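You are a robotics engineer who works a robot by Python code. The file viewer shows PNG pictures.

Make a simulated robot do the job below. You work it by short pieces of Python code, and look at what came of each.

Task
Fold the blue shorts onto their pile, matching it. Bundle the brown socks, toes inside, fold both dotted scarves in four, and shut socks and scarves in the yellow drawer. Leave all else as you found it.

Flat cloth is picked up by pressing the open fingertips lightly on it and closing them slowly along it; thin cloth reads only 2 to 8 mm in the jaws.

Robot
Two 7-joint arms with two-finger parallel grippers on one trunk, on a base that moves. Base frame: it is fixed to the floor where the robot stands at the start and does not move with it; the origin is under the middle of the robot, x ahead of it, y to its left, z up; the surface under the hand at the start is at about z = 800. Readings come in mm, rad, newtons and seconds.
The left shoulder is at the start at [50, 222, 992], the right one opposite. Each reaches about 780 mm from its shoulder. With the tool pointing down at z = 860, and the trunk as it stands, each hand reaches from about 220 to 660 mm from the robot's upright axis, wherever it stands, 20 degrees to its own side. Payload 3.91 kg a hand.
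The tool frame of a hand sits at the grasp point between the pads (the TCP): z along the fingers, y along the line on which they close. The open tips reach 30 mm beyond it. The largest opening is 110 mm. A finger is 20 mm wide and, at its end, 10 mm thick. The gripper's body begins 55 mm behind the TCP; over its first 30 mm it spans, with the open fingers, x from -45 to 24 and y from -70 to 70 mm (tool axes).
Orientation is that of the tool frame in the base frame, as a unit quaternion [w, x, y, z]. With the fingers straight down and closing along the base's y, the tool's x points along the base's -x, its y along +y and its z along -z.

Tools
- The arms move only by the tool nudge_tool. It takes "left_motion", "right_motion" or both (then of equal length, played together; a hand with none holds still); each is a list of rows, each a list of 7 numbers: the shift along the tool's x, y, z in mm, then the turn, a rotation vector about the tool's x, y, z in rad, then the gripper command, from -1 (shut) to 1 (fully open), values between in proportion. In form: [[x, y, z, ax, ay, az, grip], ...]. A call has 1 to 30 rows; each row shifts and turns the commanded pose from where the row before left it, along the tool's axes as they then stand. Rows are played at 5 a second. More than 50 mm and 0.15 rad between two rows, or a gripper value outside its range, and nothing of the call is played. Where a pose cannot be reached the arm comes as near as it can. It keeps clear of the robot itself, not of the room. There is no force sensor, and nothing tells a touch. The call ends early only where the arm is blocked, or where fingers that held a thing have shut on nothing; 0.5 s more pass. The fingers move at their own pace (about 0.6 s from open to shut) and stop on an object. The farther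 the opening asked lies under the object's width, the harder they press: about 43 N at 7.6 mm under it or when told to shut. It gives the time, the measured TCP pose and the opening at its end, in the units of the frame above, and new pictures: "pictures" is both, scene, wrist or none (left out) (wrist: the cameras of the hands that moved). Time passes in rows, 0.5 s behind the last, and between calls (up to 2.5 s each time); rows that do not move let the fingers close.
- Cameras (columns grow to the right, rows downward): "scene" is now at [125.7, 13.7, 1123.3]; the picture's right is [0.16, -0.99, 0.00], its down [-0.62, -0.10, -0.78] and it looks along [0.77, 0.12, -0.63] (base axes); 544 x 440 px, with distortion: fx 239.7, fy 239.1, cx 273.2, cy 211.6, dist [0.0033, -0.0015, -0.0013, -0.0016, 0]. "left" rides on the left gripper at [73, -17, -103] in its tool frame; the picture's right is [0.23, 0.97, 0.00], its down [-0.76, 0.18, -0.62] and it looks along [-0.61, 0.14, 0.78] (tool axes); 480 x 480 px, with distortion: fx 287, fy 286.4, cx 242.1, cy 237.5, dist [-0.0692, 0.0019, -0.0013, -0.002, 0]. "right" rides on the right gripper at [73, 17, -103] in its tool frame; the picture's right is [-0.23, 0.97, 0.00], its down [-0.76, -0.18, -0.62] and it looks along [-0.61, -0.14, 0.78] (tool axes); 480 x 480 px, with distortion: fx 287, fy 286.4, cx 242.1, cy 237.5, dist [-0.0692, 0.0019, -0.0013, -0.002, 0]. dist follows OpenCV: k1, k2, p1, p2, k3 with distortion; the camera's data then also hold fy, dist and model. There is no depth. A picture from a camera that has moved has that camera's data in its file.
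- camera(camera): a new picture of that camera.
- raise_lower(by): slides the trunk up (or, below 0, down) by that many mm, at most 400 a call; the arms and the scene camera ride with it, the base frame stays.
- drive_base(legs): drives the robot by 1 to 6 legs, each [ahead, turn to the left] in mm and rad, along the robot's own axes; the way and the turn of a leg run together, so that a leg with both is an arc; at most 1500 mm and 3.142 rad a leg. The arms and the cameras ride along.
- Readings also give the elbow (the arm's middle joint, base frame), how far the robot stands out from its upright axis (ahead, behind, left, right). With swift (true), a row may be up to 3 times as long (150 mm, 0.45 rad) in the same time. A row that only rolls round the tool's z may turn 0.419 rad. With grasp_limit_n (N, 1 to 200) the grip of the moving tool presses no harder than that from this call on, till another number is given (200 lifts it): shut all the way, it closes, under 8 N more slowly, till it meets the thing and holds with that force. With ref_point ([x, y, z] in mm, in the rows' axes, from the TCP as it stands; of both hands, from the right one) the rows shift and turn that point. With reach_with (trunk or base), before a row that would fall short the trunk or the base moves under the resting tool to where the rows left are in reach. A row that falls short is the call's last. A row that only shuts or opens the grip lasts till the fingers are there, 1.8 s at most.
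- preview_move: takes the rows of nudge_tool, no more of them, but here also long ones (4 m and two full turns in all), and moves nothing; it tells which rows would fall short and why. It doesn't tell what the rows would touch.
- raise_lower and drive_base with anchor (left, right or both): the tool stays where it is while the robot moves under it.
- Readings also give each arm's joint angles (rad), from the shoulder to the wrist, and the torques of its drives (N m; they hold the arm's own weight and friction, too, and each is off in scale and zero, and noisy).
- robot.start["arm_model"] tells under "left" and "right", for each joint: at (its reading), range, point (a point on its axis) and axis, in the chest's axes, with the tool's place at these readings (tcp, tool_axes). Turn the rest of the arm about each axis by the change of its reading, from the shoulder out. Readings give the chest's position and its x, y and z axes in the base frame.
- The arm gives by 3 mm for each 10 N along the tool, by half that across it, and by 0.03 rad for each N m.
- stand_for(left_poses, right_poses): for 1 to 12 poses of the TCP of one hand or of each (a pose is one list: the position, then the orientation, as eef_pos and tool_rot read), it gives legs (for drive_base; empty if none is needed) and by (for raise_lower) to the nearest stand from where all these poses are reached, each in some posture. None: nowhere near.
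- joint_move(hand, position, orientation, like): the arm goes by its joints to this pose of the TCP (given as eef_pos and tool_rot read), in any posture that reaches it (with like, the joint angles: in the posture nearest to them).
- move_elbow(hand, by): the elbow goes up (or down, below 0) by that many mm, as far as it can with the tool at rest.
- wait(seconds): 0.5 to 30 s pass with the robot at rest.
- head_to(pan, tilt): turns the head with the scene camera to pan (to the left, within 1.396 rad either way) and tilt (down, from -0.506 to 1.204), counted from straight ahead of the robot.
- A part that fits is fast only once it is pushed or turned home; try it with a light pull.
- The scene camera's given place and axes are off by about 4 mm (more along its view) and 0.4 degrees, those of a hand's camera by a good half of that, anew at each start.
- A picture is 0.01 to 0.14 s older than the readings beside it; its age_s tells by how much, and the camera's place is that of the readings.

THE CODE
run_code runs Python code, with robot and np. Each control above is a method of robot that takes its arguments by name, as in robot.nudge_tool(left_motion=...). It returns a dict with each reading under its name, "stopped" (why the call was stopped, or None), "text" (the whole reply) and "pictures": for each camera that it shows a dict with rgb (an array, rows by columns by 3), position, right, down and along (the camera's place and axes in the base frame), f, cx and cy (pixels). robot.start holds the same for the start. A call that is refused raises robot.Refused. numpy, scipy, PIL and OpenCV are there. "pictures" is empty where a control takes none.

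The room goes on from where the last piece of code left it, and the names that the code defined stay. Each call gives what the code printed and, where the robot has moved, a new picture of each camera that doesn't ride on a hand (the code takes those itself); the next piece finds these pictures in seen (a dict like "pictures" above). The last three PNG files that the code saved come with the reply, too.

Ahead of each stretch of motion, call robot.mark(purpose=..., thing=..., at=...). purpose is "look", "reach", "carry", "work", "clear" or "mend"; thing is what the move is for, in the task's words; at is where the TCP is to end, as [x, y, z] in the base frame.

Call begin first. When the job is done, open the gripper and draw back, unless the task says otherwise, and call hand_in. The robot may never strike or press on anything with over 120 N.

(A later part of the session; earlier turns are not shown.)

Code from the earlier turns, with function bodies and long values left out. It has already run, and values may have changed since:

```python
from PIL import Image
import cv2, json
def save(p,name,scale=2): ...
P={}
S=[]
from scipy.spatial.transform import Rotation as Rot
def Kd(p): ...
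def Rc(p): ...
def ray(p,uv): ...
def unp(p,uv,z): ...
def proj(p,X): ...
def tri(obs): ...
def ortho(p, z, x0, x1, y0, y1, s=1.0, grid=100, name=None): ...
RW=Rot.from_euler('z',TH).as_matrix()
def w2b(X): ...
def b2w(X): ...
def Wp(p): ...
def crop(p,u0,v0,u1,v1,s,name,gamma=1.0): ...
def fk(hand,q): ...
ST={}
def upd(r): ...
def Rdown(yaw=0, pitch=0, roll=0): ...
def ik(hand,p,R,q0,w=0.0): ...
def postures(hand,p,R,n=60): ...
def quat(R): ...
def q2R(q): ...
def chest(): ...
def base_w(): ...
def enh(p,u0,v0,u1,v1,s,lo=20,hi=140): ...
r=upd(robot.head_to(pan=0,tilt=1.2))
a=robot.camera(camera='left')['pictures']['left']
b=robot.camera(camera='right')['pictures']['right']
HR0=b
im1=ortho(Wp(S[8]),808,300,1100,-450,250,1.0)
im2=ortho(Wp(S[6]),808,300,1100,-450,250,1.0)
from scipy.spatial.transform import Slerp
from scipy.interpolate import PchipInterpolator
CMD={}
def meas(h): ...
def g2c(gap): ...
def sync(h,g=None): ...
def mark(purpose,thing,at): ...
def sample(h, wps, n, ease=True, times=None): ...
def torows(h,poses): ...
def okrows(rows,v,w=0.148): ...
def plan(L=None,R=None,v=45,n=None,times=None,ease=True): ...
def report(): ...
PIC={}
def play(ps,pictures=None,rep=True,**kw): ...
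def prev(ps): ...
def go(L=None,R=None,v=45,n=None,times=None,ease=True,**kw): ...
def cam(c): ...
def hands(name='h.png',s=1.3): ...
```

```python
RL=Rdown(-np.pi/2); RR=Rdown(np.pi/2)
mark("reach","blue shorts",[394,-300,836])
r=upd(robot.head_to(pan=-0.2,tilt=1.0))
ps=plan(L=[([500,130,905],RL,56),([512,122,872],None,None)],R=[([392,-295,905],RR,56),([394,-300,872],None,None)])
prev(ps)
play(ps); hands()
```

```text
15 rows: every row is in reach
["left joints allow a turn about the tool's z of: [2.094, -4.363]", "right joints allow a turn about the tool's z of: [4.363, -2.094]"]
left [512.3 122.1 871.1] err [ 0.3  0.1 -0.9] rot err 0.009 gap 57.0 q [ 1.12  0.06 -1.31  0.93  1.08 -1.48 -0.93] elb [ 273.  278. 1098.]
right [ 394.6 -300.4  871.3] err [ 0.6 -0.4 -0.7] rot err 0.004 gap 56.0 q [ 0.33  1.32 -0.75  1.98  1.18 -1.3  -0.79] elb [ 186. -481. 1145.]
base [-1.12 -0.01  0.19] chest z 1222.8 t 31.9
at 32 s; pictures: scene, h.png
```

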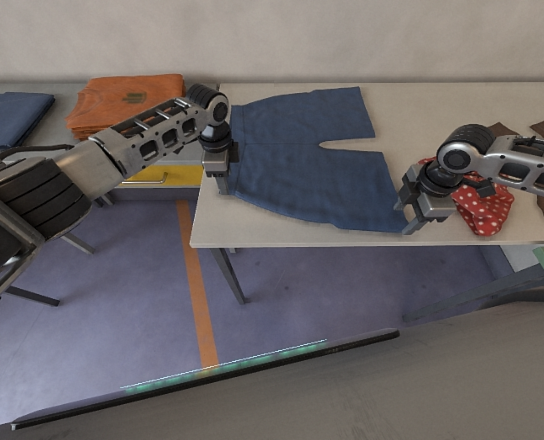

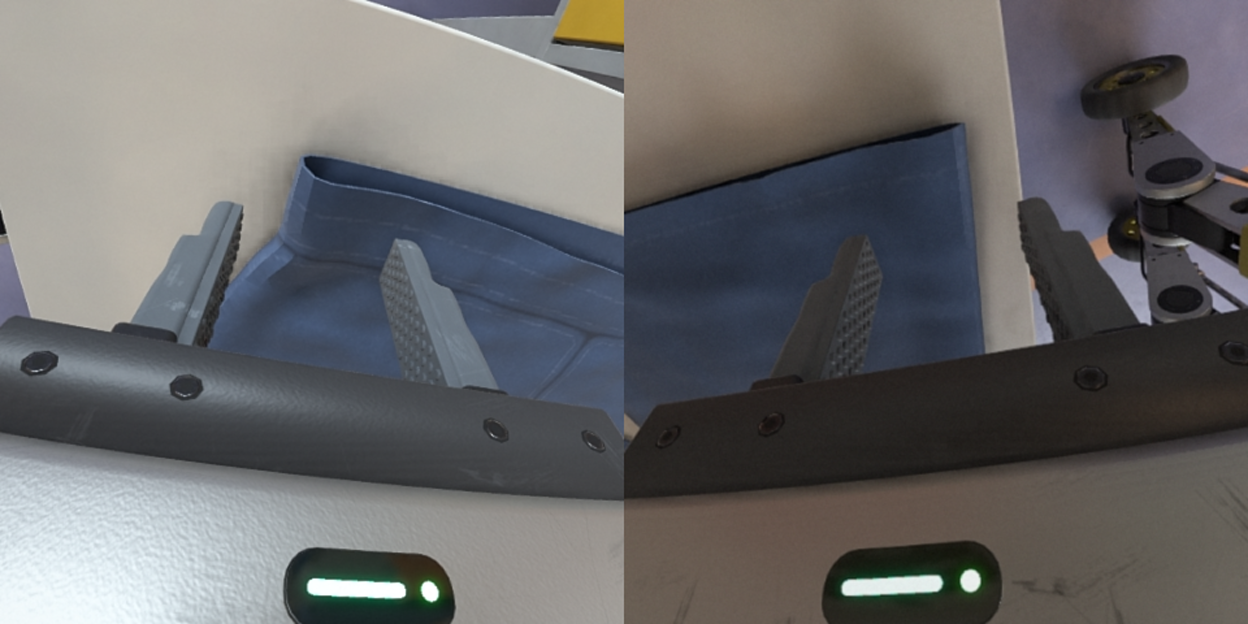

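```python
print(tri([(Wp(S[8]),(255,131)),(PIC['left'],(232,124)),(Wp(S[6]),(67,361))]))
print(tri([(Wp(S[8]),(447,205)),(Wp(HR0),(71,151.5)),(PIC['right'],(260.8,96))]))
go(L=[([512,122,843],None,None)],R=[([394,-300,843],None,None)],v=12)
print(ST['left_joint torques'],ST['right_joint torques'])
go(L=[([512,122,837],None,None)],R=[([394,-300,837],None,None)],n=2)
print(ST['left_joint torques'],ST['right_joint torques'])
hands()
```

```text
(array([501.51, 146.5 , 813.68]), [array([-0.8, -1.1]), array([0. , 0.6]), array([1.8, 0.4])])
(array([ 378.48, -335.41,  805.37]), [array([-0.1,  1.5]), array([-1. ,  1.6]), array([-2.9,  3.8])])
["left joints allow a turn about the tool's z of: [2.094, -4.189]", "right joints allow a turn about the tool's z of: [4.887, -2.269]"]
left [512.4 122.  842.9] err [ 0.4 -0.  -0.1] rot err 0.007 gap 57.0 q [ 1.09  0.03 -1.32  0.84  1.05 -1.42 -0.96] elb [ 270.  268. 1088.]
right [ 394.1 -300.3  842.2] err [ 0.1 -0.3 -0.8] rot err 0.004 gap 56.0 q [ 0.3   1.27 -0.78  1.92  1.12 -1.26 -0.81] elb [ 187. -475. 1130.]
base [-1.12 -0.01  0.19] chest z 1222.8 t 33.1
[13.13, -1.15, 4.43, 2.66, -0.05, -0.05, -0.04] [7.0, 7.78, 5.01, 1.7, 0.27, -0.17, 0.02]
["left joints allow a turn about the tool's z of: [2.094, -4.189]", "right joints allow a turn about the tool's z of: [4.887, -2.269]"]
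left [512.6 122.1 837.3] err [0.6 0.1 0.3] rot err 0.007 gap 57.0 q [ 1.08  0.02 -1.33  0.83  1.05 -1.4  -0.97] elb [ 270.  265. 1086.]
right [ 394.5 -300.2  837.1] err [ 0.5 -0.2  0.1] rot err 0.004 gap 56.0 q [ 0.3   1.26 -0.79  1.9   1.11 -1.25 -0.81] elb [ 187. -474. 1127.]
base [-1.12 -0.01  0.19] chest z 1222.8 t 33.8
[13.1, -0.85, 4.54, 2.51, -0.07, -0.04, -0.04] [6.07, 7.88, 4.87, 1.84, 0.27, -0.01, 0.03]
at 34 s; pictures: scene, h.png
```

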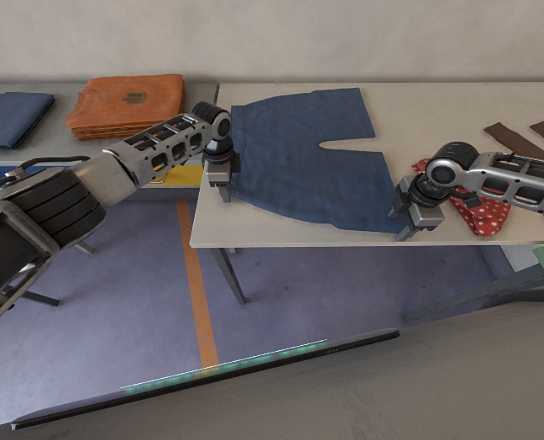

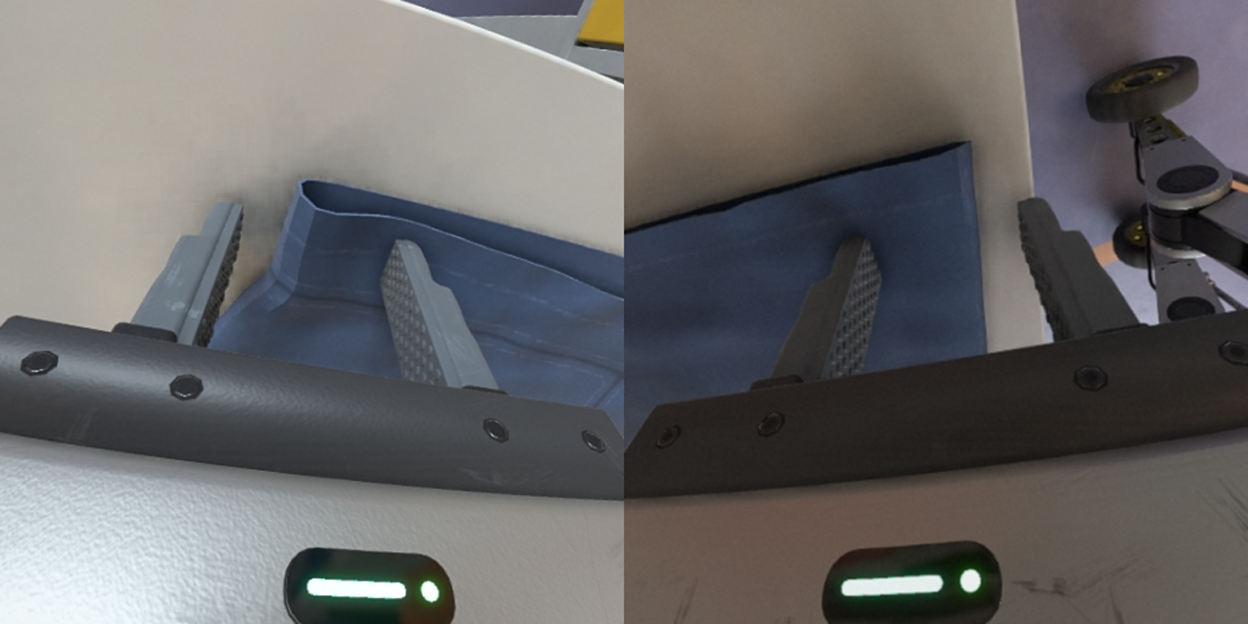

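```python
def quiet_patch():
    pass
_play=play
for z in [833,830,827,824]:
    e={h:meas(h)[0][2]-CMD[h][0][2] for h in CMD}
    a={k:[(np.r_[CMD[h][0][:2],z],None,None)] for k,h in (('L','left'),('R','right')) if e[h]<1.2}
    if not a: break
    go(**a,n=1)
    print(ST['left_joint torques'],ST['right_joint torques'])
hands()
```

```text
["left joints allow a turn about the tool's z of: [2.094, -4.189]", "right joints allow a turn about the tool's z of: [4.887, -2.269]"]
left [512.7 122.2 834.1] err [0.7 0.2 1.1] rot err 0.007 gap 57.0 q [ 1.07  0.02 -1.33  0.81  1.05 -1.39 -0.98] elb [ 269.  264. 1085.]
right [ 394.5 -300.3  833.3] err [ 0.5 -0.3  0.3] rot err 0.004 gap 56.0 q [ 0.29  1.25 -0.79  1.89  1.1  -1.24 -0.81] elb [ 188. -473. 1125.]
base [-1.12 -0.01  0.19] chest z 1222.9 t 34.3
[11.47, -1.71, 3.6, 2.0, -0.08, 0.07, -0.1] [5.91, 8.37, 4.72, 1.96, 0.28, -0.03, 0.05]
["left joints allow a turn about the tool's z of: [2.094, -4.189]", "right joints allow a turn about the tool's z of: [4.887, -2.269]"]
left [512.5 122.1 833.5] err [0.5 0.1 3.5] rot err 0.010 gap 57.0 q [ 1.07  0.02 -1.33  0.82  1.04 -1.39 -0.97] elb [ 269.  264. 1085.]
right [ 394.6 -300.3  832.4] err [ 0.6 -0.3  2.4] rot err 0.007 gap 55.6 q [ 0.29  1.25 -0.79  1.89  1.1  -1.24 -0.81] elb [ 188. -473. 1124.]
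base [-1.12 -0.01  0.19] chest z 1223.0 t 34.8
[9.7, -1.01, 3.13, 2.24, 0.16, -0.03, -0.03] [4.64, 6.93, 3.66, 1.07, 0.21, 0.05, 0.07]
at 35 s; pictures: scene, h.png
```

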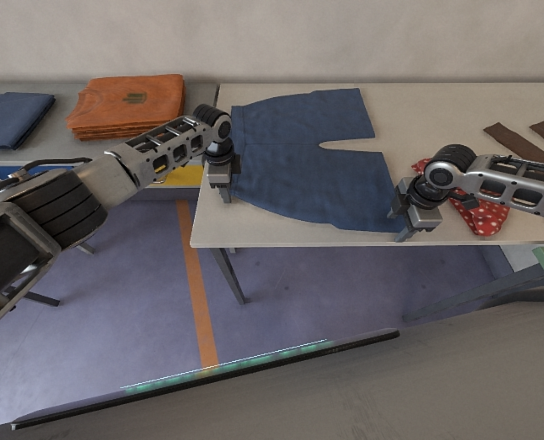

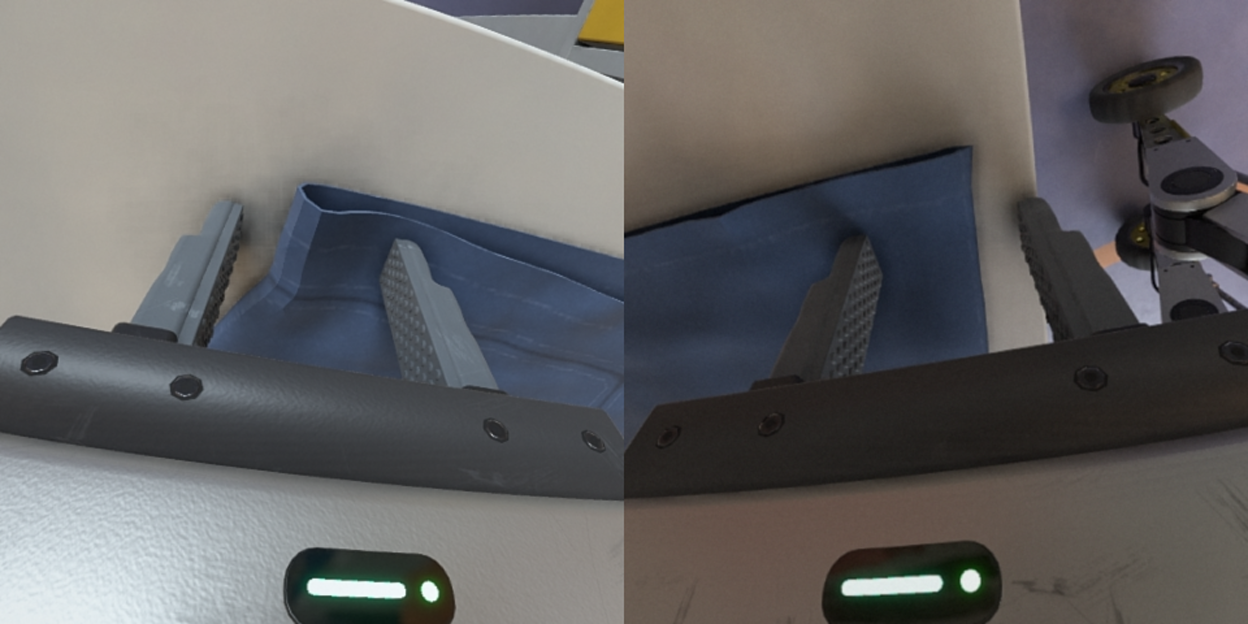

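```python
def play(ps,pictures=None,rep=True,**kw):
    n=len(list(ps.values())[0]); k=int(np.ceil(n/30)); m=int(np.ceil(n/k))
    for i in range(0,n,m):
        a={h+'_motion':torows(h,ps[h][i:i+m]) for h in ps}
        if pictures and i+m>=n: a['pictures']=pictures
        r=upd(robot.nudge_tool(**a,**kw))
        for h in ps: CMD[h]=list(ps[h][i:i+m][-1])
        for c,p in r['pictures'].items(): PIC[c]=Wp(p)
        odd=[l for l in r['text'].split('\n') if 'joints allow' not in l and not any(l.startswith(x) for x in ['time_s','left_','right_','trunk travel','robot x','stands','chest','head'])]
        if odd: print(odd)
        if r['stopped'] or any('reach' in l for l in odd):
            print('STOPPED',r['stopped']); report()
            for h in ps: sync(h)
            raise Exception('stopped')
    if rep: report()
    return r
mark("work","blue shorts",[394,-300,832])
go(L=[([512,122,832],None,48),(None,None,0),(None,None,0)],R=[([394,-300,831.3],None,48),(None,None,0),(None,None,0)],n=9,times=[1,8,9],ease=False)
hands('a.png')
```

```text
left [512.4 121.9 834.2] err [ 0.4 -0.1  2.2] rot err 0.006 gap 4.9 q [ 1.07  0.02 -1.32  0.82  1.04 -1.39 -0.97] elb [ 269.  265. 1085.]
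right [ 394.7 -300.   833.3] err [0.7 0.  2. ] rot err 0.007 gap 7.3 q [ 0.29  1.25 -0.79  1.9   1.1  -1.24 -0.81] elb [ 187. -473. 1125.]
base [-1.12 -0.01  0.19] chest z 1222.8 t 42.7
at 43 s; pictures: scene, a.png
```

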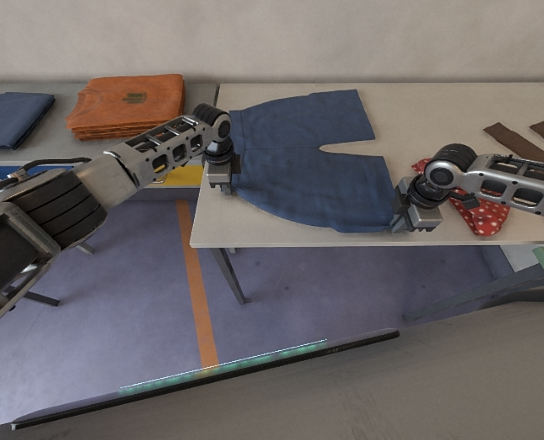

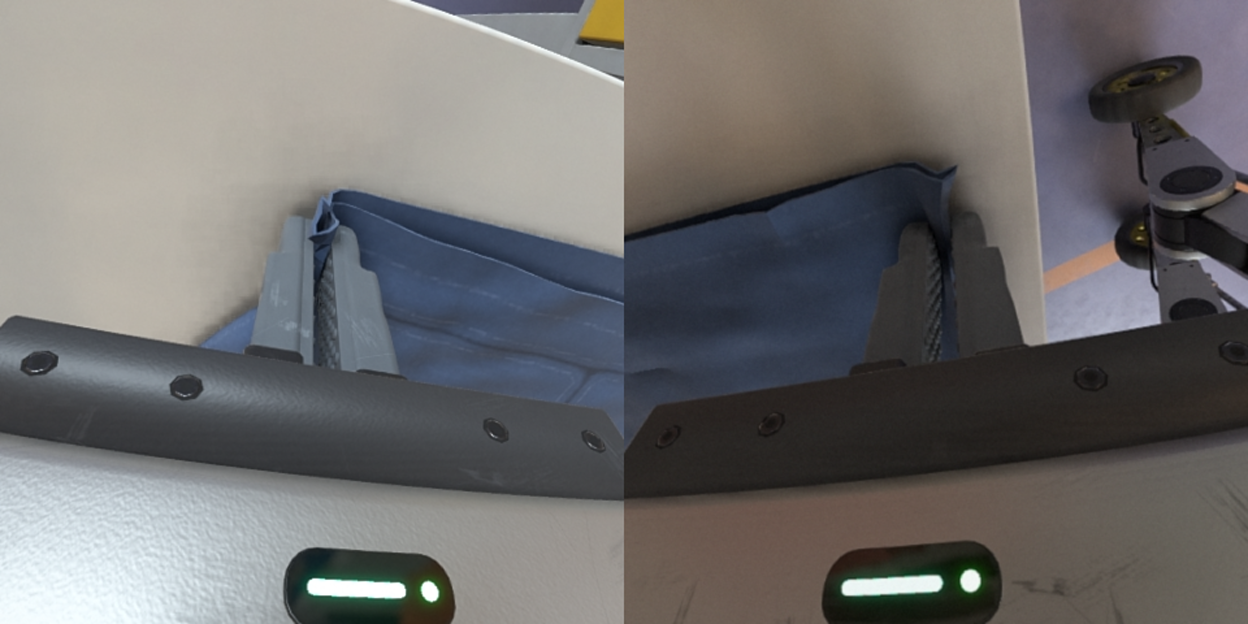

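```python
def hinge(uc,phi,r,v): return [uc-r*np.cos(phi),v,833+r*np.sin(phi)]
ss=[0.15,0.4,0.6,0.8]
L=[(hinge(669-220*s,np.radians(52)*s**0.8,157,122),None,None) for s in ss]
R=[(hinge(664-220*s,np.radians(52)*s**0.8,270,-300),None,None) for s in ss]
print(L[-1],R[-1])
mark("work","blue shorts",R[-1][0])
ps=plan(L=L,R=R,v=22,times=ss); prev(ps); play(ps)
p=cam('scene'); save(p,'a.png'); ortho(p,812,250,1100,-450,250,1.0,name='b.png')
```

```text
([np.float64(379.11359325828647), 122, np.float64(941.0688963553389)], None, None) ([np.float64(292.1443960492825), -300, np.float64(1018.8509682544045)], None, None)
17 rows: every row is in reach
left [379.6 122.  940.6] err [ 0.5 -0.  -0.5] rot err 0.009 gap 4.9 q [ 1.07  0.39 -1.29  1.79  1.13 -1.74 -0.46] elb [ 236.  368. 1092.]
right [ 292.6 -299.3 1019.1] err [0.5 0.7 0.2] rot err 0.009 gap 4.5 q [ 0.45  2.01 -0.71  2.51  1.63 -1.13 -0.7 ] elb [ 109. -485. 1331.]
base [-1.12 -0.01  0.19] chest z 1221.7 t 46.5
at 47 s; pictures: scene, a.png, b.png
```

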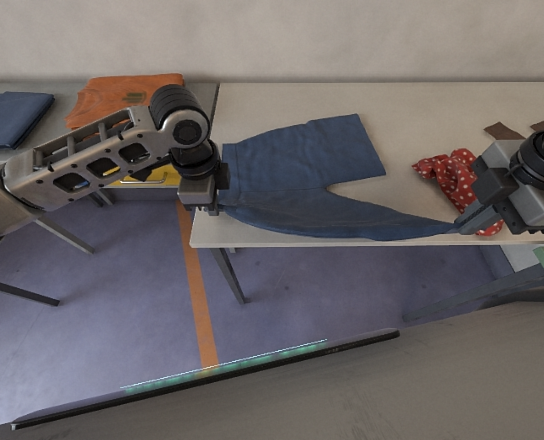

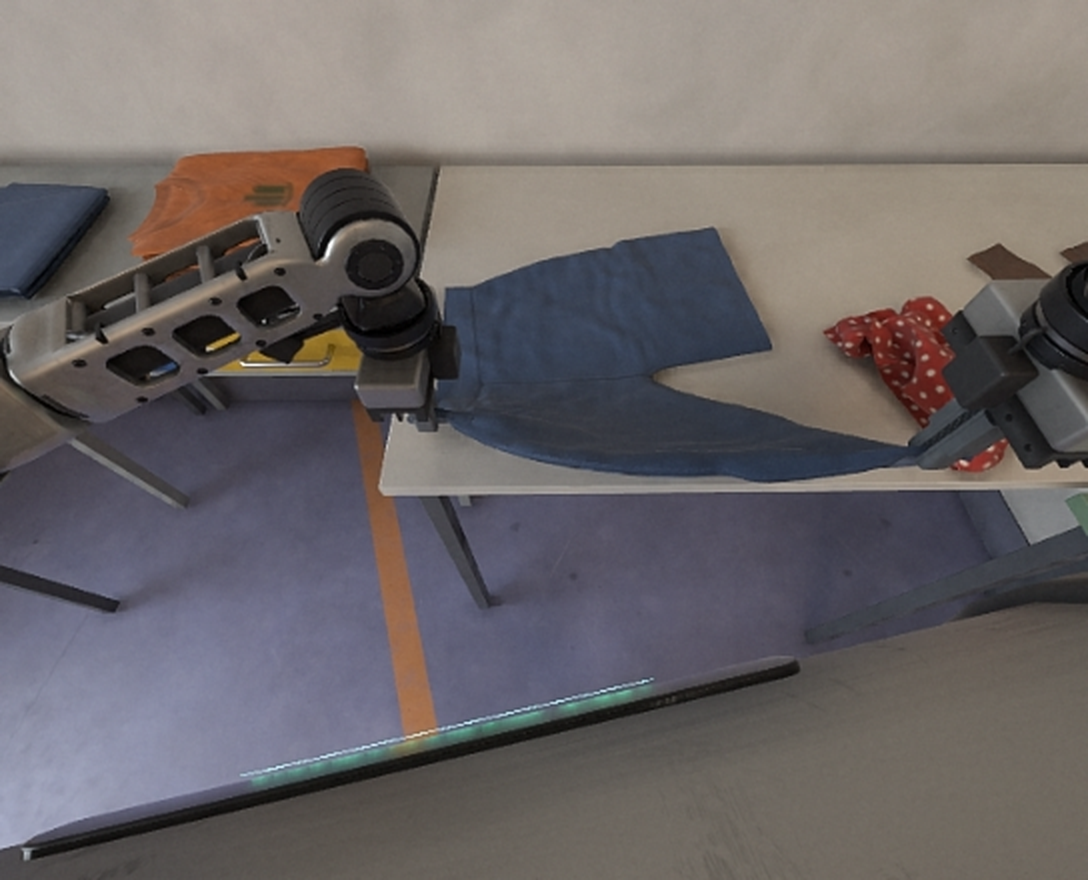

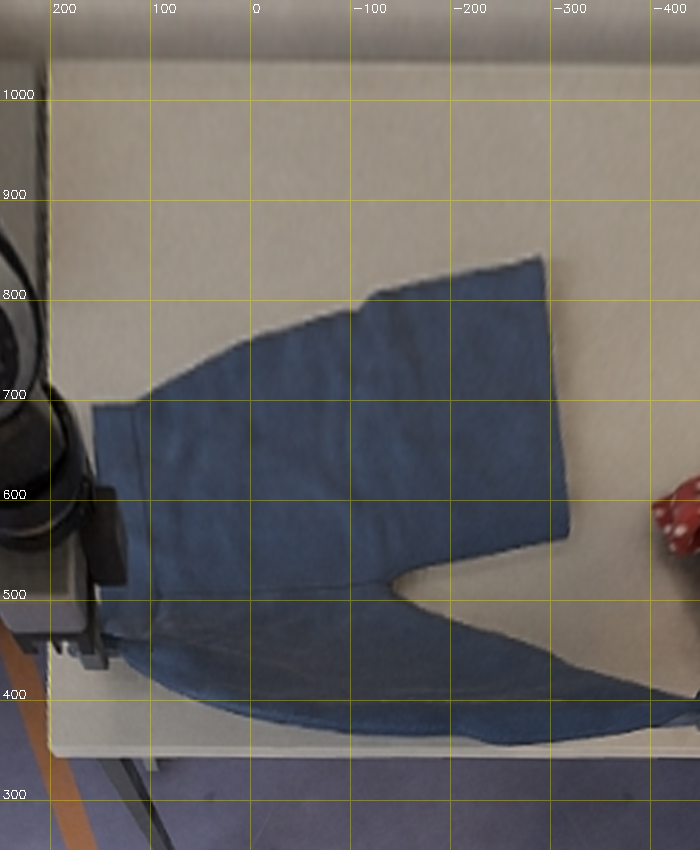

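```python
mark("work","blue shorts",[295,-300,1085])
ps=plan(L=[([368,122,973],None,None)],R=[([295,-300,1085],None,None)],v=18); prev(ps); play(ps)
p=cam('scene'); save(p,'a.png'); ortho(p,812,250,1100,-450,250,1.0,name='b.png'); hands()
```

```text
6 rows: every row is in reach
left [368.3 121.4 972.1] err [ 0.3 -0.6 -0.9] rot err 0.008 gap 4.9 q [ 1.16  0.41 -1.31  1.87  1.23 -1.76 -0.39] elb [ 243.  377. 1116.]
right [ 295.1 -299.9 1084.8] err [ 0.1  0.1 -0.2] rot err 0.007 gap 4.5 q [ 0.58  2.09 -0.55  2.48  1.91 -1.29 -0.81] elb [  80. -480. 1347.]
base [-1.12 -0.01  0.19] chest z 1222.3 t 48.5
at 50 s; pictures: scene, a.png, b.png, h.png
```

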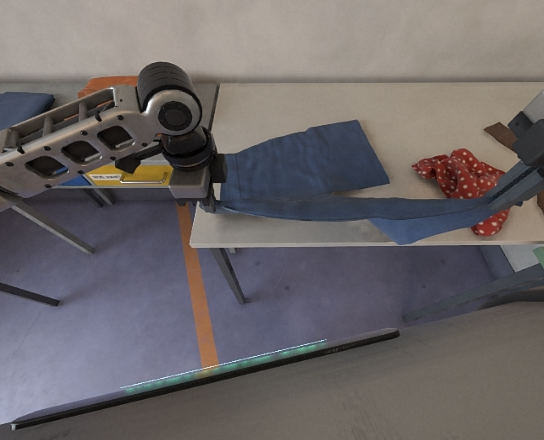

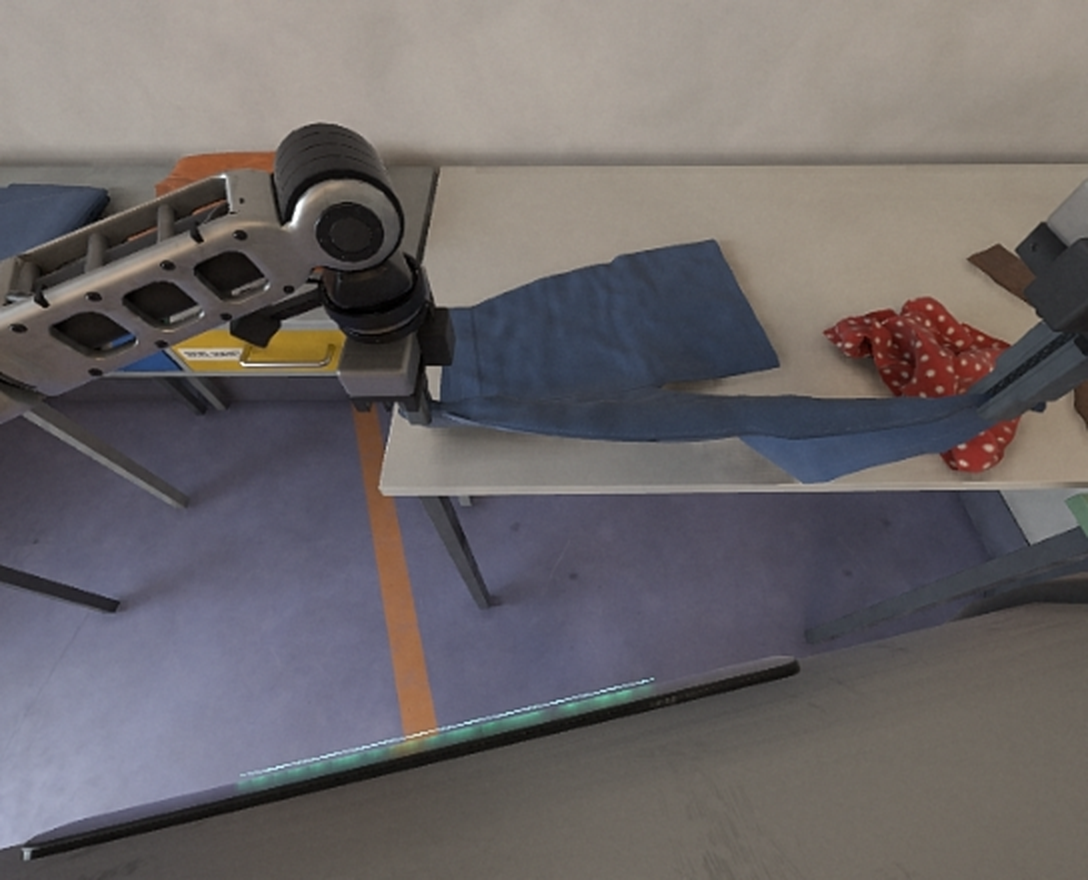

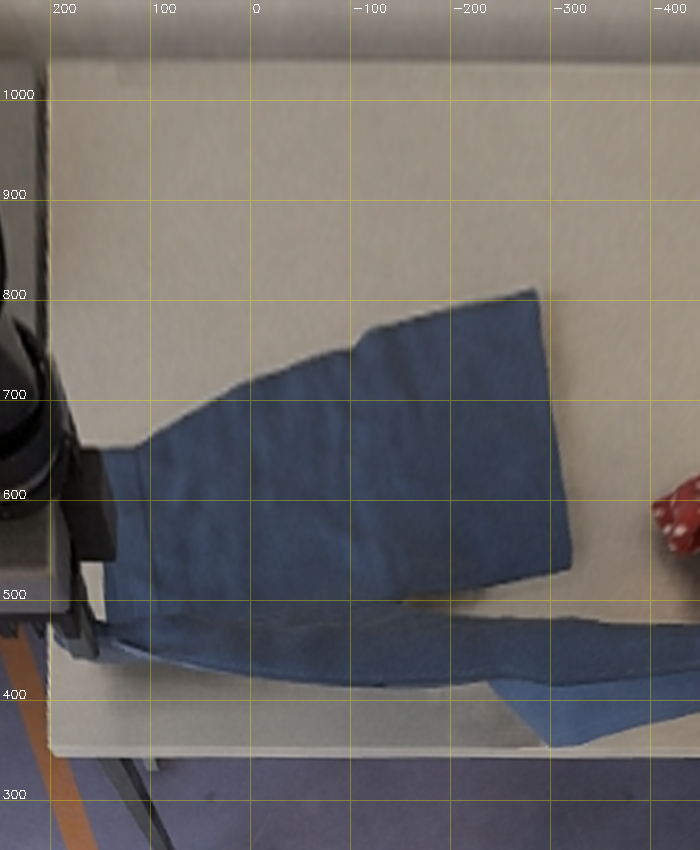

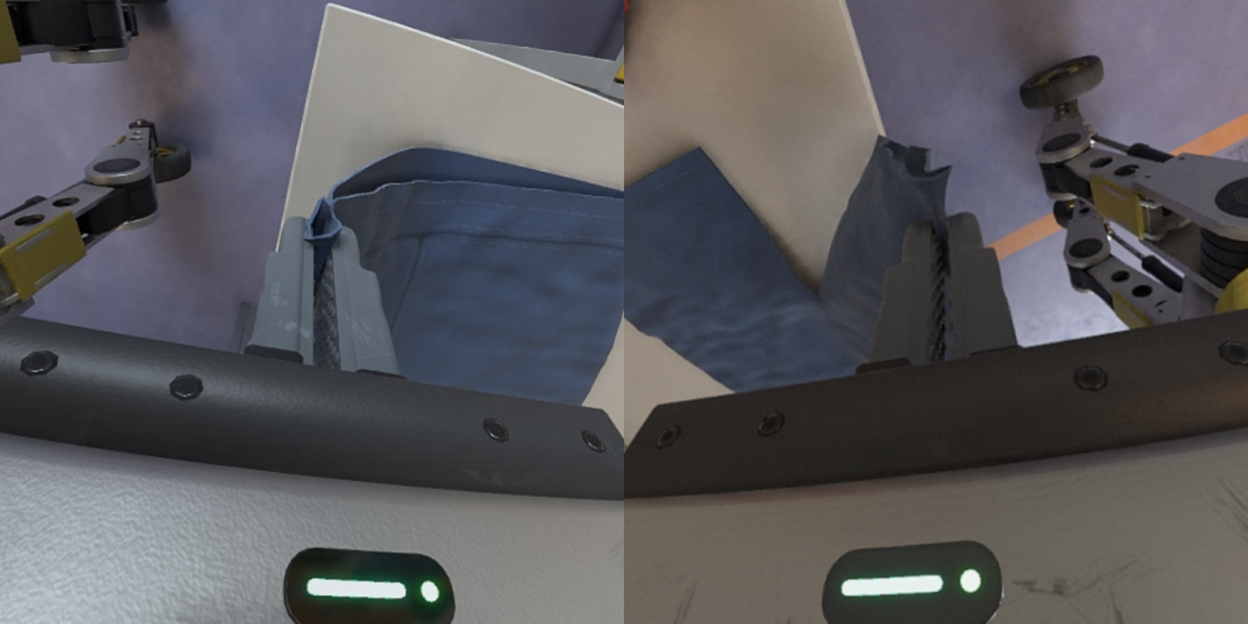

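```python
LOG=[]
def cam(c):
    PIC[c]=Wp(robot.camera(camera=c)['pictures'][c]); LOG.append((c,PIC[c])); return PIC[c]
p1=PIC['right']; p0=dict(p1); p0['position']=p1['position']+np.array([394.7-295.1,-0.1,833.3-1084.8])
for a,b in [((435,139),(338,110)),((400,68),(336,62))]:
    X,e=tri([(p0,a),(p1,b)]); print(w2b(X),e)
for uv in [(470,204),(462,232),(440,125),(400,165)]:
    print(uv,[w2b(unp(p1,[uv],z))[0] for z in (600,700,800,900)])
pl=PIC['left']
for uv in [(95,45),(60,25),(95,130),(120,165)]:
    print(uv,[w2b(unp(pl,[uv],z))[0] for z in (300,500,700,800)])
```

```text
[  68.89 -163.22  468.45] [array([ 0.1, -0.2]), array([-0.1,  0.2])]
[ -25.38 -192.28  121.97] [array([ 0.1, -0.5]), array([-0.1,  0.4])]
(470, 204) [array([-170.89,  137.44,  600.  ]), array([-107.21,   42.73,  700.  ]), array([-43.53, -51.98, 800.  ]), array([  20.15, -146.69,  900.  ])]
(462, 232) [array([-154.93,  226.69,  600.  ]), array([-93.97, 116.78, 700.  ]), array([-33.01,   6.87, 800.  ]), array([  27.95, -103.03,  900.  ])]
(440, 125) [array([ -99.61, -100.87,  600.  ]), array([ -48.06, -155.  ,  700.  ]), array([   3.48, -209.14,  800.  ]), array([  55.02, -263.27,  900.  ])]
(400, 165) [array([-10.17, -41.03, 600.  ]), array([  26.14, -105.35,  700.  ]), array([  62.46, -169.67,  800.  ]), array([  98.77, -234.  ,  900.  ])]
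(95, 45) [array([ 47.76,  68.  , 300.  ]), array([133.82,  82.32, 500.  ]), array([219.88,  96.65, 700.  ]), array([262.91, 103.81, 800.  ])]
(60, 25) [array([-24.6, 109.2, 300. ]), array([ 80.13, 112.89, 500.  ]), array([184.87, 116.58, 700.  ]), array([237.24, 118.43, 800.  ])]
(95, 130) [array([  -0.84, -132.55,  300.  ]), array([ 97.77, -66.47, 500.  ]), array([196.37,  -0.38, 700.  ]), array([245.67,  32.66, 800.  ])]
(120, 165) [array([  46.73, -233.32,  300.  ]), array([ 133.05, -141.23,  500.  ]), array([219.38, -49.13, 700.  ]), array([262.54,  -3.08, 800.  ])]
at 50 s; pictures: none, as the robot has not moved
```

```python
def drive(legs,**kw):
    b0=base_w()
    r=upd(robot.drive_base(legs=[[float(a),float(b)] for a,b in legs],**kw))
    odd=[l for l in r['text'].split('\n') if 'joints allow' not in l and not any(l.startswith(x) for x in ['time_s','left_','right_','trunk travel','robot x','stands','chest','head'])]
    if odd or r['stopped']: print(odd,r['stopped'])
    b1=base_w(); Rz=Rot.from_euler('z',b1[2]-b0[2]).as_matrix()
    for h in CMD:
        if kw.get('anchor') in (h,'both'): continue
        CMD[h][0]=Rz@(CMD[h][0]-[b0[0],b0[1],0])+[b1[0],b1[1],0]; CMD[h][1]=Rz@CMD[h][1]
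    for c,p in r['pictures'].items(): PIC[c]=Wp(p); LOG.append((c,PIC[c]))
    report(); return r
mark("work","blue shorts",[765,-280,850])
go(L=[([368,108,962],None,None)],R=[([400,-314,1075],None,None)],v=25)
drive([[150,0]])
p=PIC['scene']; save(p,'a.png'); ortho(p,812,250,1100,-450,250,1.0,name='b.png'); hands()
```

```text
left [368.4 107.5 961.5] err [ 0.4 -0.5 -0.5] rot err 0.008 gap 4.9 q [ 1.15  0.37 -1.33  1.84  1.2  -1.75 -0.37] elb [ 246.  365. 1110.]
right [ 400.1 -313.2 1075. ] err [0.1 0.8 0. ] rot err 0.004 gap 4.5 q [-0.11  1.78  0.14  2.09  1.76 -1.49 -0.85] elb [ 172. -489. 1285.]
base [-1.12 -0.01  0.19] chest z 1222.5 t 51.6
["stopped in leg 1: the robot was blocked (the scanner: something stands in the base's way); the commanded pose is now the measured one"] stopped in leg 1: the robot was blocked (the scanner: something stands in the base's way); the commanded pose is now the measured one
left [478.8 128.8 961.6] err [-1.9 -4.5 -0.4] rot err 0.009 gap 4.9 q [ 1.15  0.37 -1.33  1.84  1.2  -1.75 -0.37] elb [ 357.  386. 1110.]
right [ 510.6 -292.  1075.5] err [-3.7 -3.5  0.5] rot err 0.003 gap 4.5 q [-0.11  1.78  0.14  2.09  1.77 -1.49 -0.85] elb [ 282. -468. 1286.]
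base [112.01  23.88   0.2 ] chest z 1222.5 t 57.5
at 57 s; pictures: scene, a.png, b.png, h.png
```

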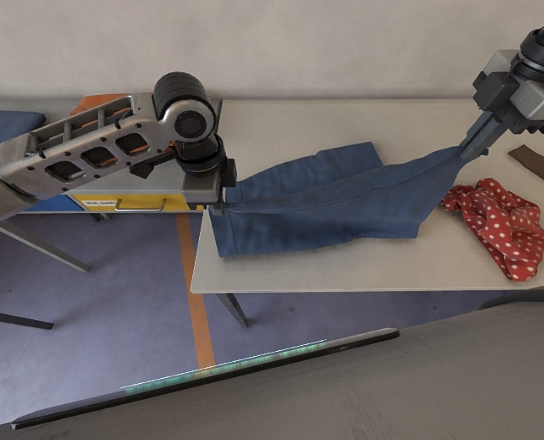

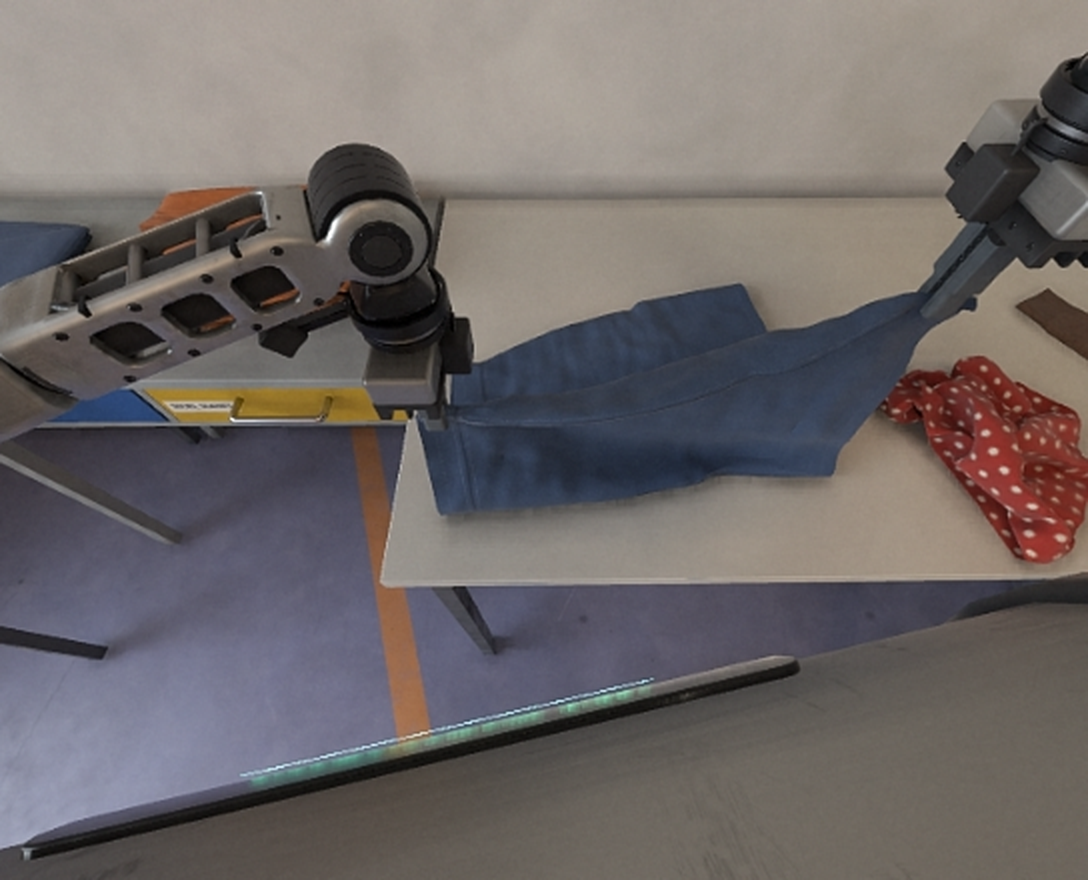

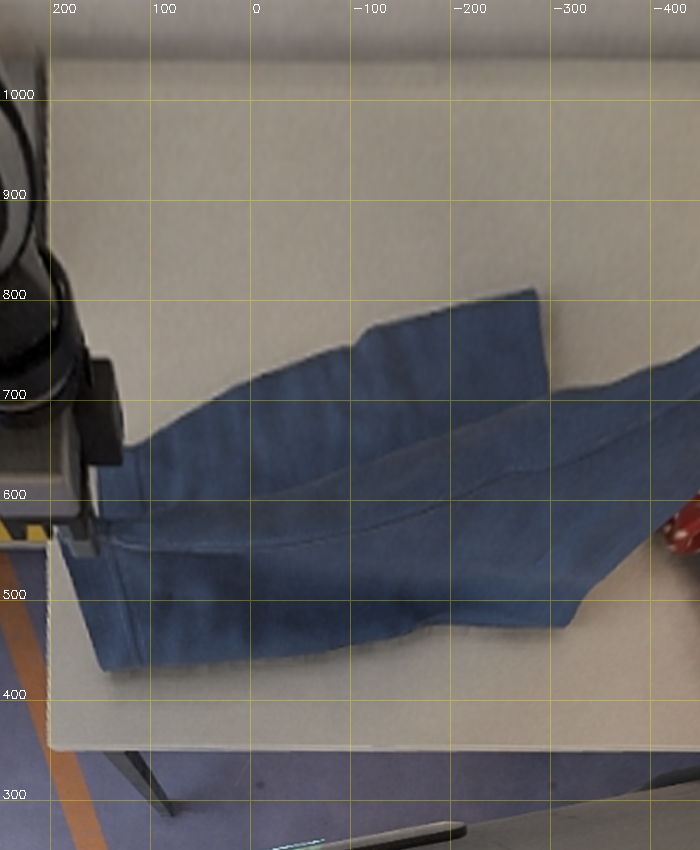

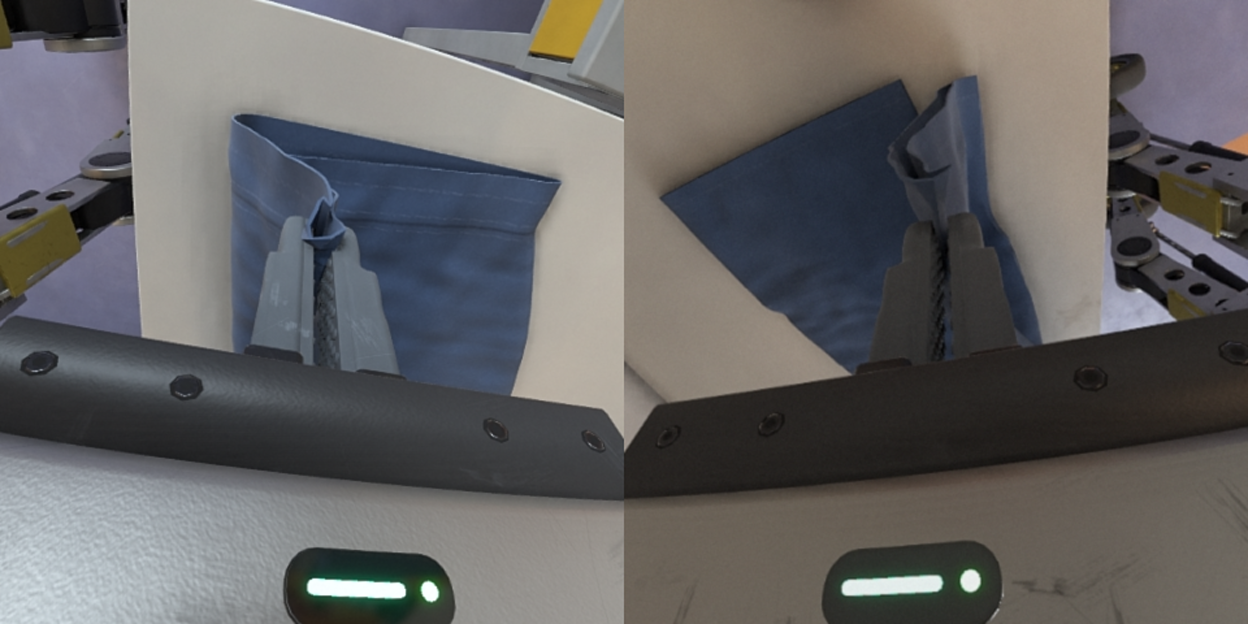

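```python
for h in CMD: sync(h)
def Ry(a): return Rot.from_euler('y',a).as_matrix()
def Rx(a): return Rot.from_euler('x',a).as_matrix()
def Rz(a): return Rot.from_euler('z',a).as_matrix()
RL2=Rdown(-np.pi/2+0.08); RR2=Ry(-0.2)@Rdown(np.pi/2+0.1)
mark("work","blue shorts",[762,-277,850])
ps=plan(L=[([545,130,945],None,None),([595,130,898],RL2,None),([618,131,862],None,None)],
        R=[([625,-285,1045],None,None),([715,-279,955],RR2,None),([762,-275,868],None,None)],v=26,times=[1,2,2.8]); prev(ps); play(ps)
p=cam('scene'); save(p,'a.png'); ortho(p,815,350,900,-400,250,1.5,name='b.png'); hands()
```

```text
17 rows: right hand would fall short: row 13, 14, 15, 16, 17 (row 13: joint 1, 2 at its end (1 is at the shoulder); short by 9.0 mm and 0.0 rad; another posture of the arm reaches the last pose; with reach_with the robot looks for a place from which the rows are in reach)
['right hand out of reach, approached as far as the arm can: row 13 (row 13: joint 1, 2 at its end (1 is at the shoulder); short by 9.0 mm and 0.0 rad)']
STOPPED None
left [603.1 130.5 886.5] err [-14.9  -0.5  24.5] rot err 0.004 gap 4.5 q [ 1.15  0.12 -1.36  1.1   1.12 -1.51 -0.73] elb [ 382.  315. 1102.]
right [ 726.8 -277.6  937.5] err [-35.2  -2.6  69.5] rot err 0.003 gap 4.5 q [-1.16  2.56  0.21  1.2   2.5  -0.64 -1.49] elb [ 465. -300. 1304.]
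base [112.01  23.88   0.2 ] chest z 1221.6 t 60.6
Traceback (most recent call last):
  File "code24", line 9, in <module>
    R=[([625,-285,1045],None,None),([715,-279,955],RR2,None),([762,-275,868],None,None)],v=26,times=[1,2,2.8]); prev(ps); play(ps)
                                                                                                                          ~~~~^^^^
  File "code19", line 15, in play
    raise Exception('stopped')
Exception: stopped
at 61 s; pictures: scene
```

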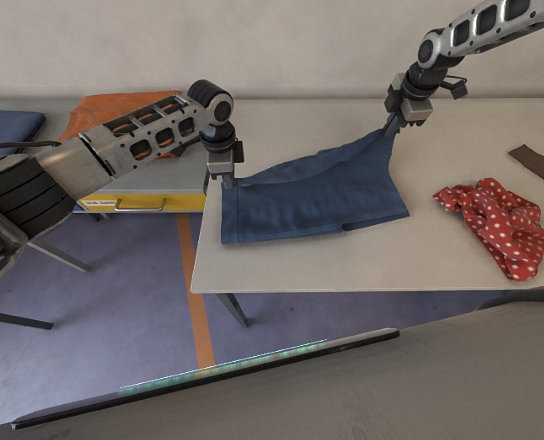

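```python
def tochest(p,R,dz=0):
    c,Rch=chest(); return Rch.T@(w2b(p)-c-[0,0,dz]), Rch.T@RW@R
q0=np.array(ST['right_joint angles'])
for dz in [0,-50,-100,-150]:
  for tilt in [0.2,0.35]:
    Rr=Ry(-tilt)@Rdown(np.pi/2+0.1)
    q,e,er=ik('right',*tochest([766,-275,848],Rr,dz),q0); print(dz,tilt,q,round(e,1),round(er,3))
def prev(ps,strict=True):
    n=len(list(ps.values())[0]); idx=np.unique(np.linspace(0,n-1,min(n,30)).round().astype(int))
    r=robot.preview_move(**{h+'_motion':torows(h,[ps[h][i] for i in idx]) for h in ps}); print(n,'rows:',r['text'])
    ok='every row is in reach' in r['text']
    if strict and not ok: raise Exception('preview short')
    return ok
p=cam('scene'); ortho(p,815,350,900,-400,250,1.5,name='b.png'); hands()
```

```text
0 0.2 [-1.13  2.55  0.08  1.44  2.28 -0.13 -1.23] 76.8 0.267
0 0.35 [-1.13  2.55  0.07  1.46  1.93 -0.08 -0.89] 75.5 0.164
-50 0.2 [-1.13  2.55  0.13  1.35  2.42 -0.26 -1.39] 40.0 0.239
-50 0.35 [-1.13  2.55  0.12  1.38  2.25 -0.17 -1.22] 36.8 0.154
-100 0.2 [-1.13  2.55  0.23  1.21  2.46 -0.52 -1.46] 14.1 0.146
-100 0.35 [-1.13  2.55  0.21  1.24  2.39 -0.42 -1.39] 7.6 0.066
-150 0.2 [-1.13  2.55  0.35  1.04  2.44 -0.83 -1.5 ] 2.2 0.033
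-150 0.35 [-1.06  2.55  0.26  1.18  2.41 -0.63 -1.44] 0.0 0.0
at 61 s; pictures: b.png, h.png
```

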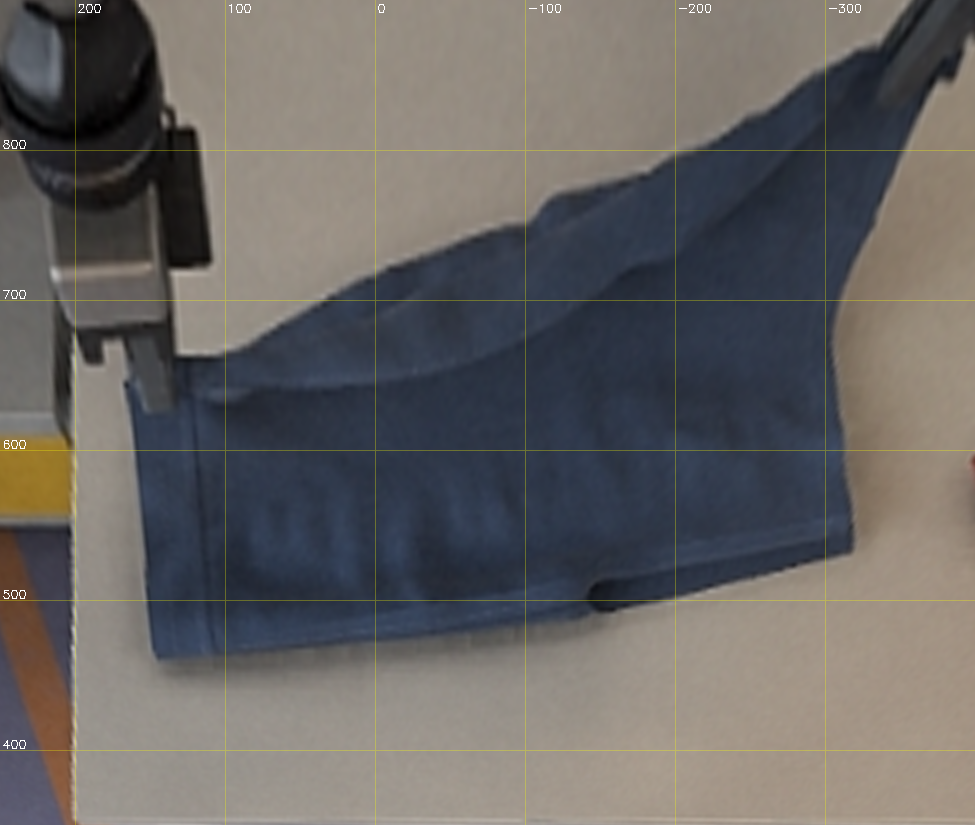

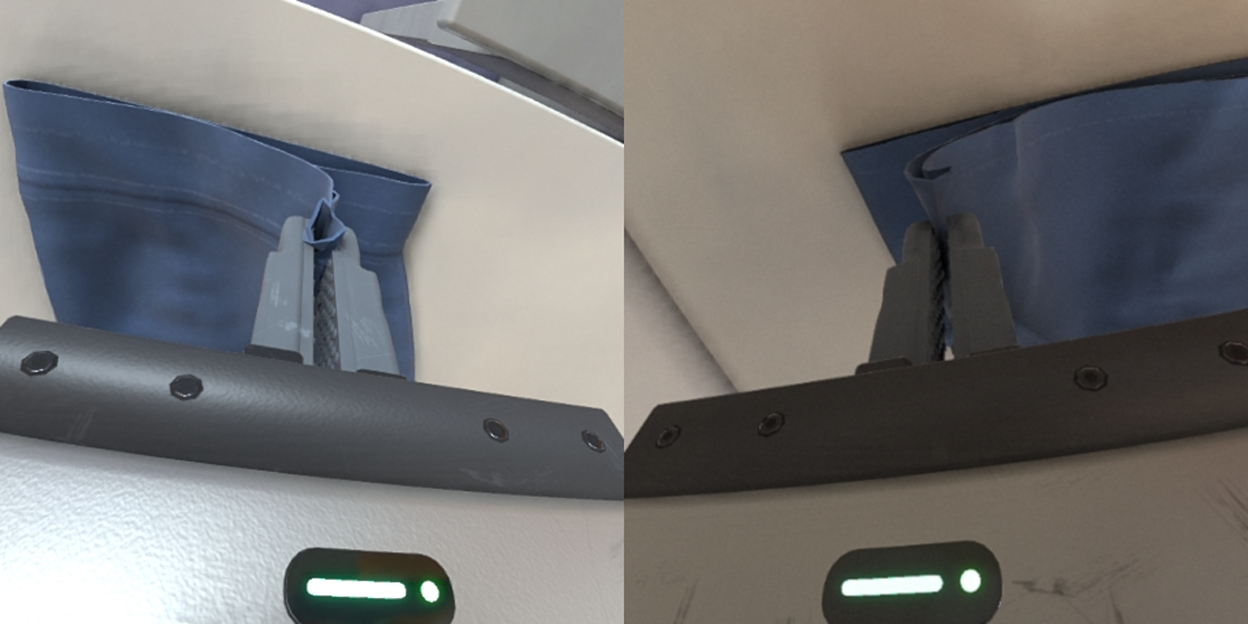

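```python
def trunk(by,**kw):
    z0=ST['chest position'][2]
    r=upd(robot.raise_lower(by=by,**kw))
    odd=[l for l in r['text'].split('\n') if 'joints allow' not in l and not any(l.startswith(x) for x in ['time_s','left_','right_','trunk travel','robot x','stands','chest','head'])]
    if odd or r['stopped']: print(odd,r['stopped'])
    for h in CMD: sync(h)
    report()
mark("work","blue shorts",[755,-275,850])
trunk(-150,anchor='both')
RR2=Ry(-0.33)@Rdown(np.pi/2+0.1)
ps=plan(L=[([613,131,868],None,None),([620,131,848],RL2,None)],
        R=[([745,-277,895],None,None),([756,-276,850],RR2,None)],v=20,times=[1,2]); prev(ps); play(ps)
p=cam('scene'); ortho(p,815,350,900,-400,250,1.5,name='b.png'); hands()
```

```text
left [603.3 129.8 887.7] err [0. 0. 0.] rot err 0.000 gap 4.5 q [ 1.37  0.14 -1.24  1.24  1.28 -1.79 -0.65] elb [ 401.  327. 1022.]
right [ 726.1 -277.5  938.2] err [0. 0. 0.] rot err 0.000 gap 4.5 q [-0.81  2.56  0.18  1.25  2.51 -0.93 -1.49] elb [ 423. -309. 1233.]
base [112.01  23.88   0.2 ] chest z 1074.4 t 63.5
7 rows: every row is in reach
left [620.3 131.3 847.4] err [ 0.3  0.3 -0.6] rot err 0.007 gap 4.9 q [ 1.33  0.11 -1.27  1.12  1.24 -1.7  -0.72] elb [ 400.  316. 1006.]
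right [ 756.5 -276.3  849.4] err [ 0.5 -0.3 -0.6] rot err 0.003 gap 4.5 q [-1.07  2.45  0.4   1.22  2.19 -0.71 -1.32] elb [ 447. -328. 1167.]
base [112.01  23.88   0.2 ] chest z 1071.6 t 65.6
at 66 s; pictures: scene, b.png, h.png
```

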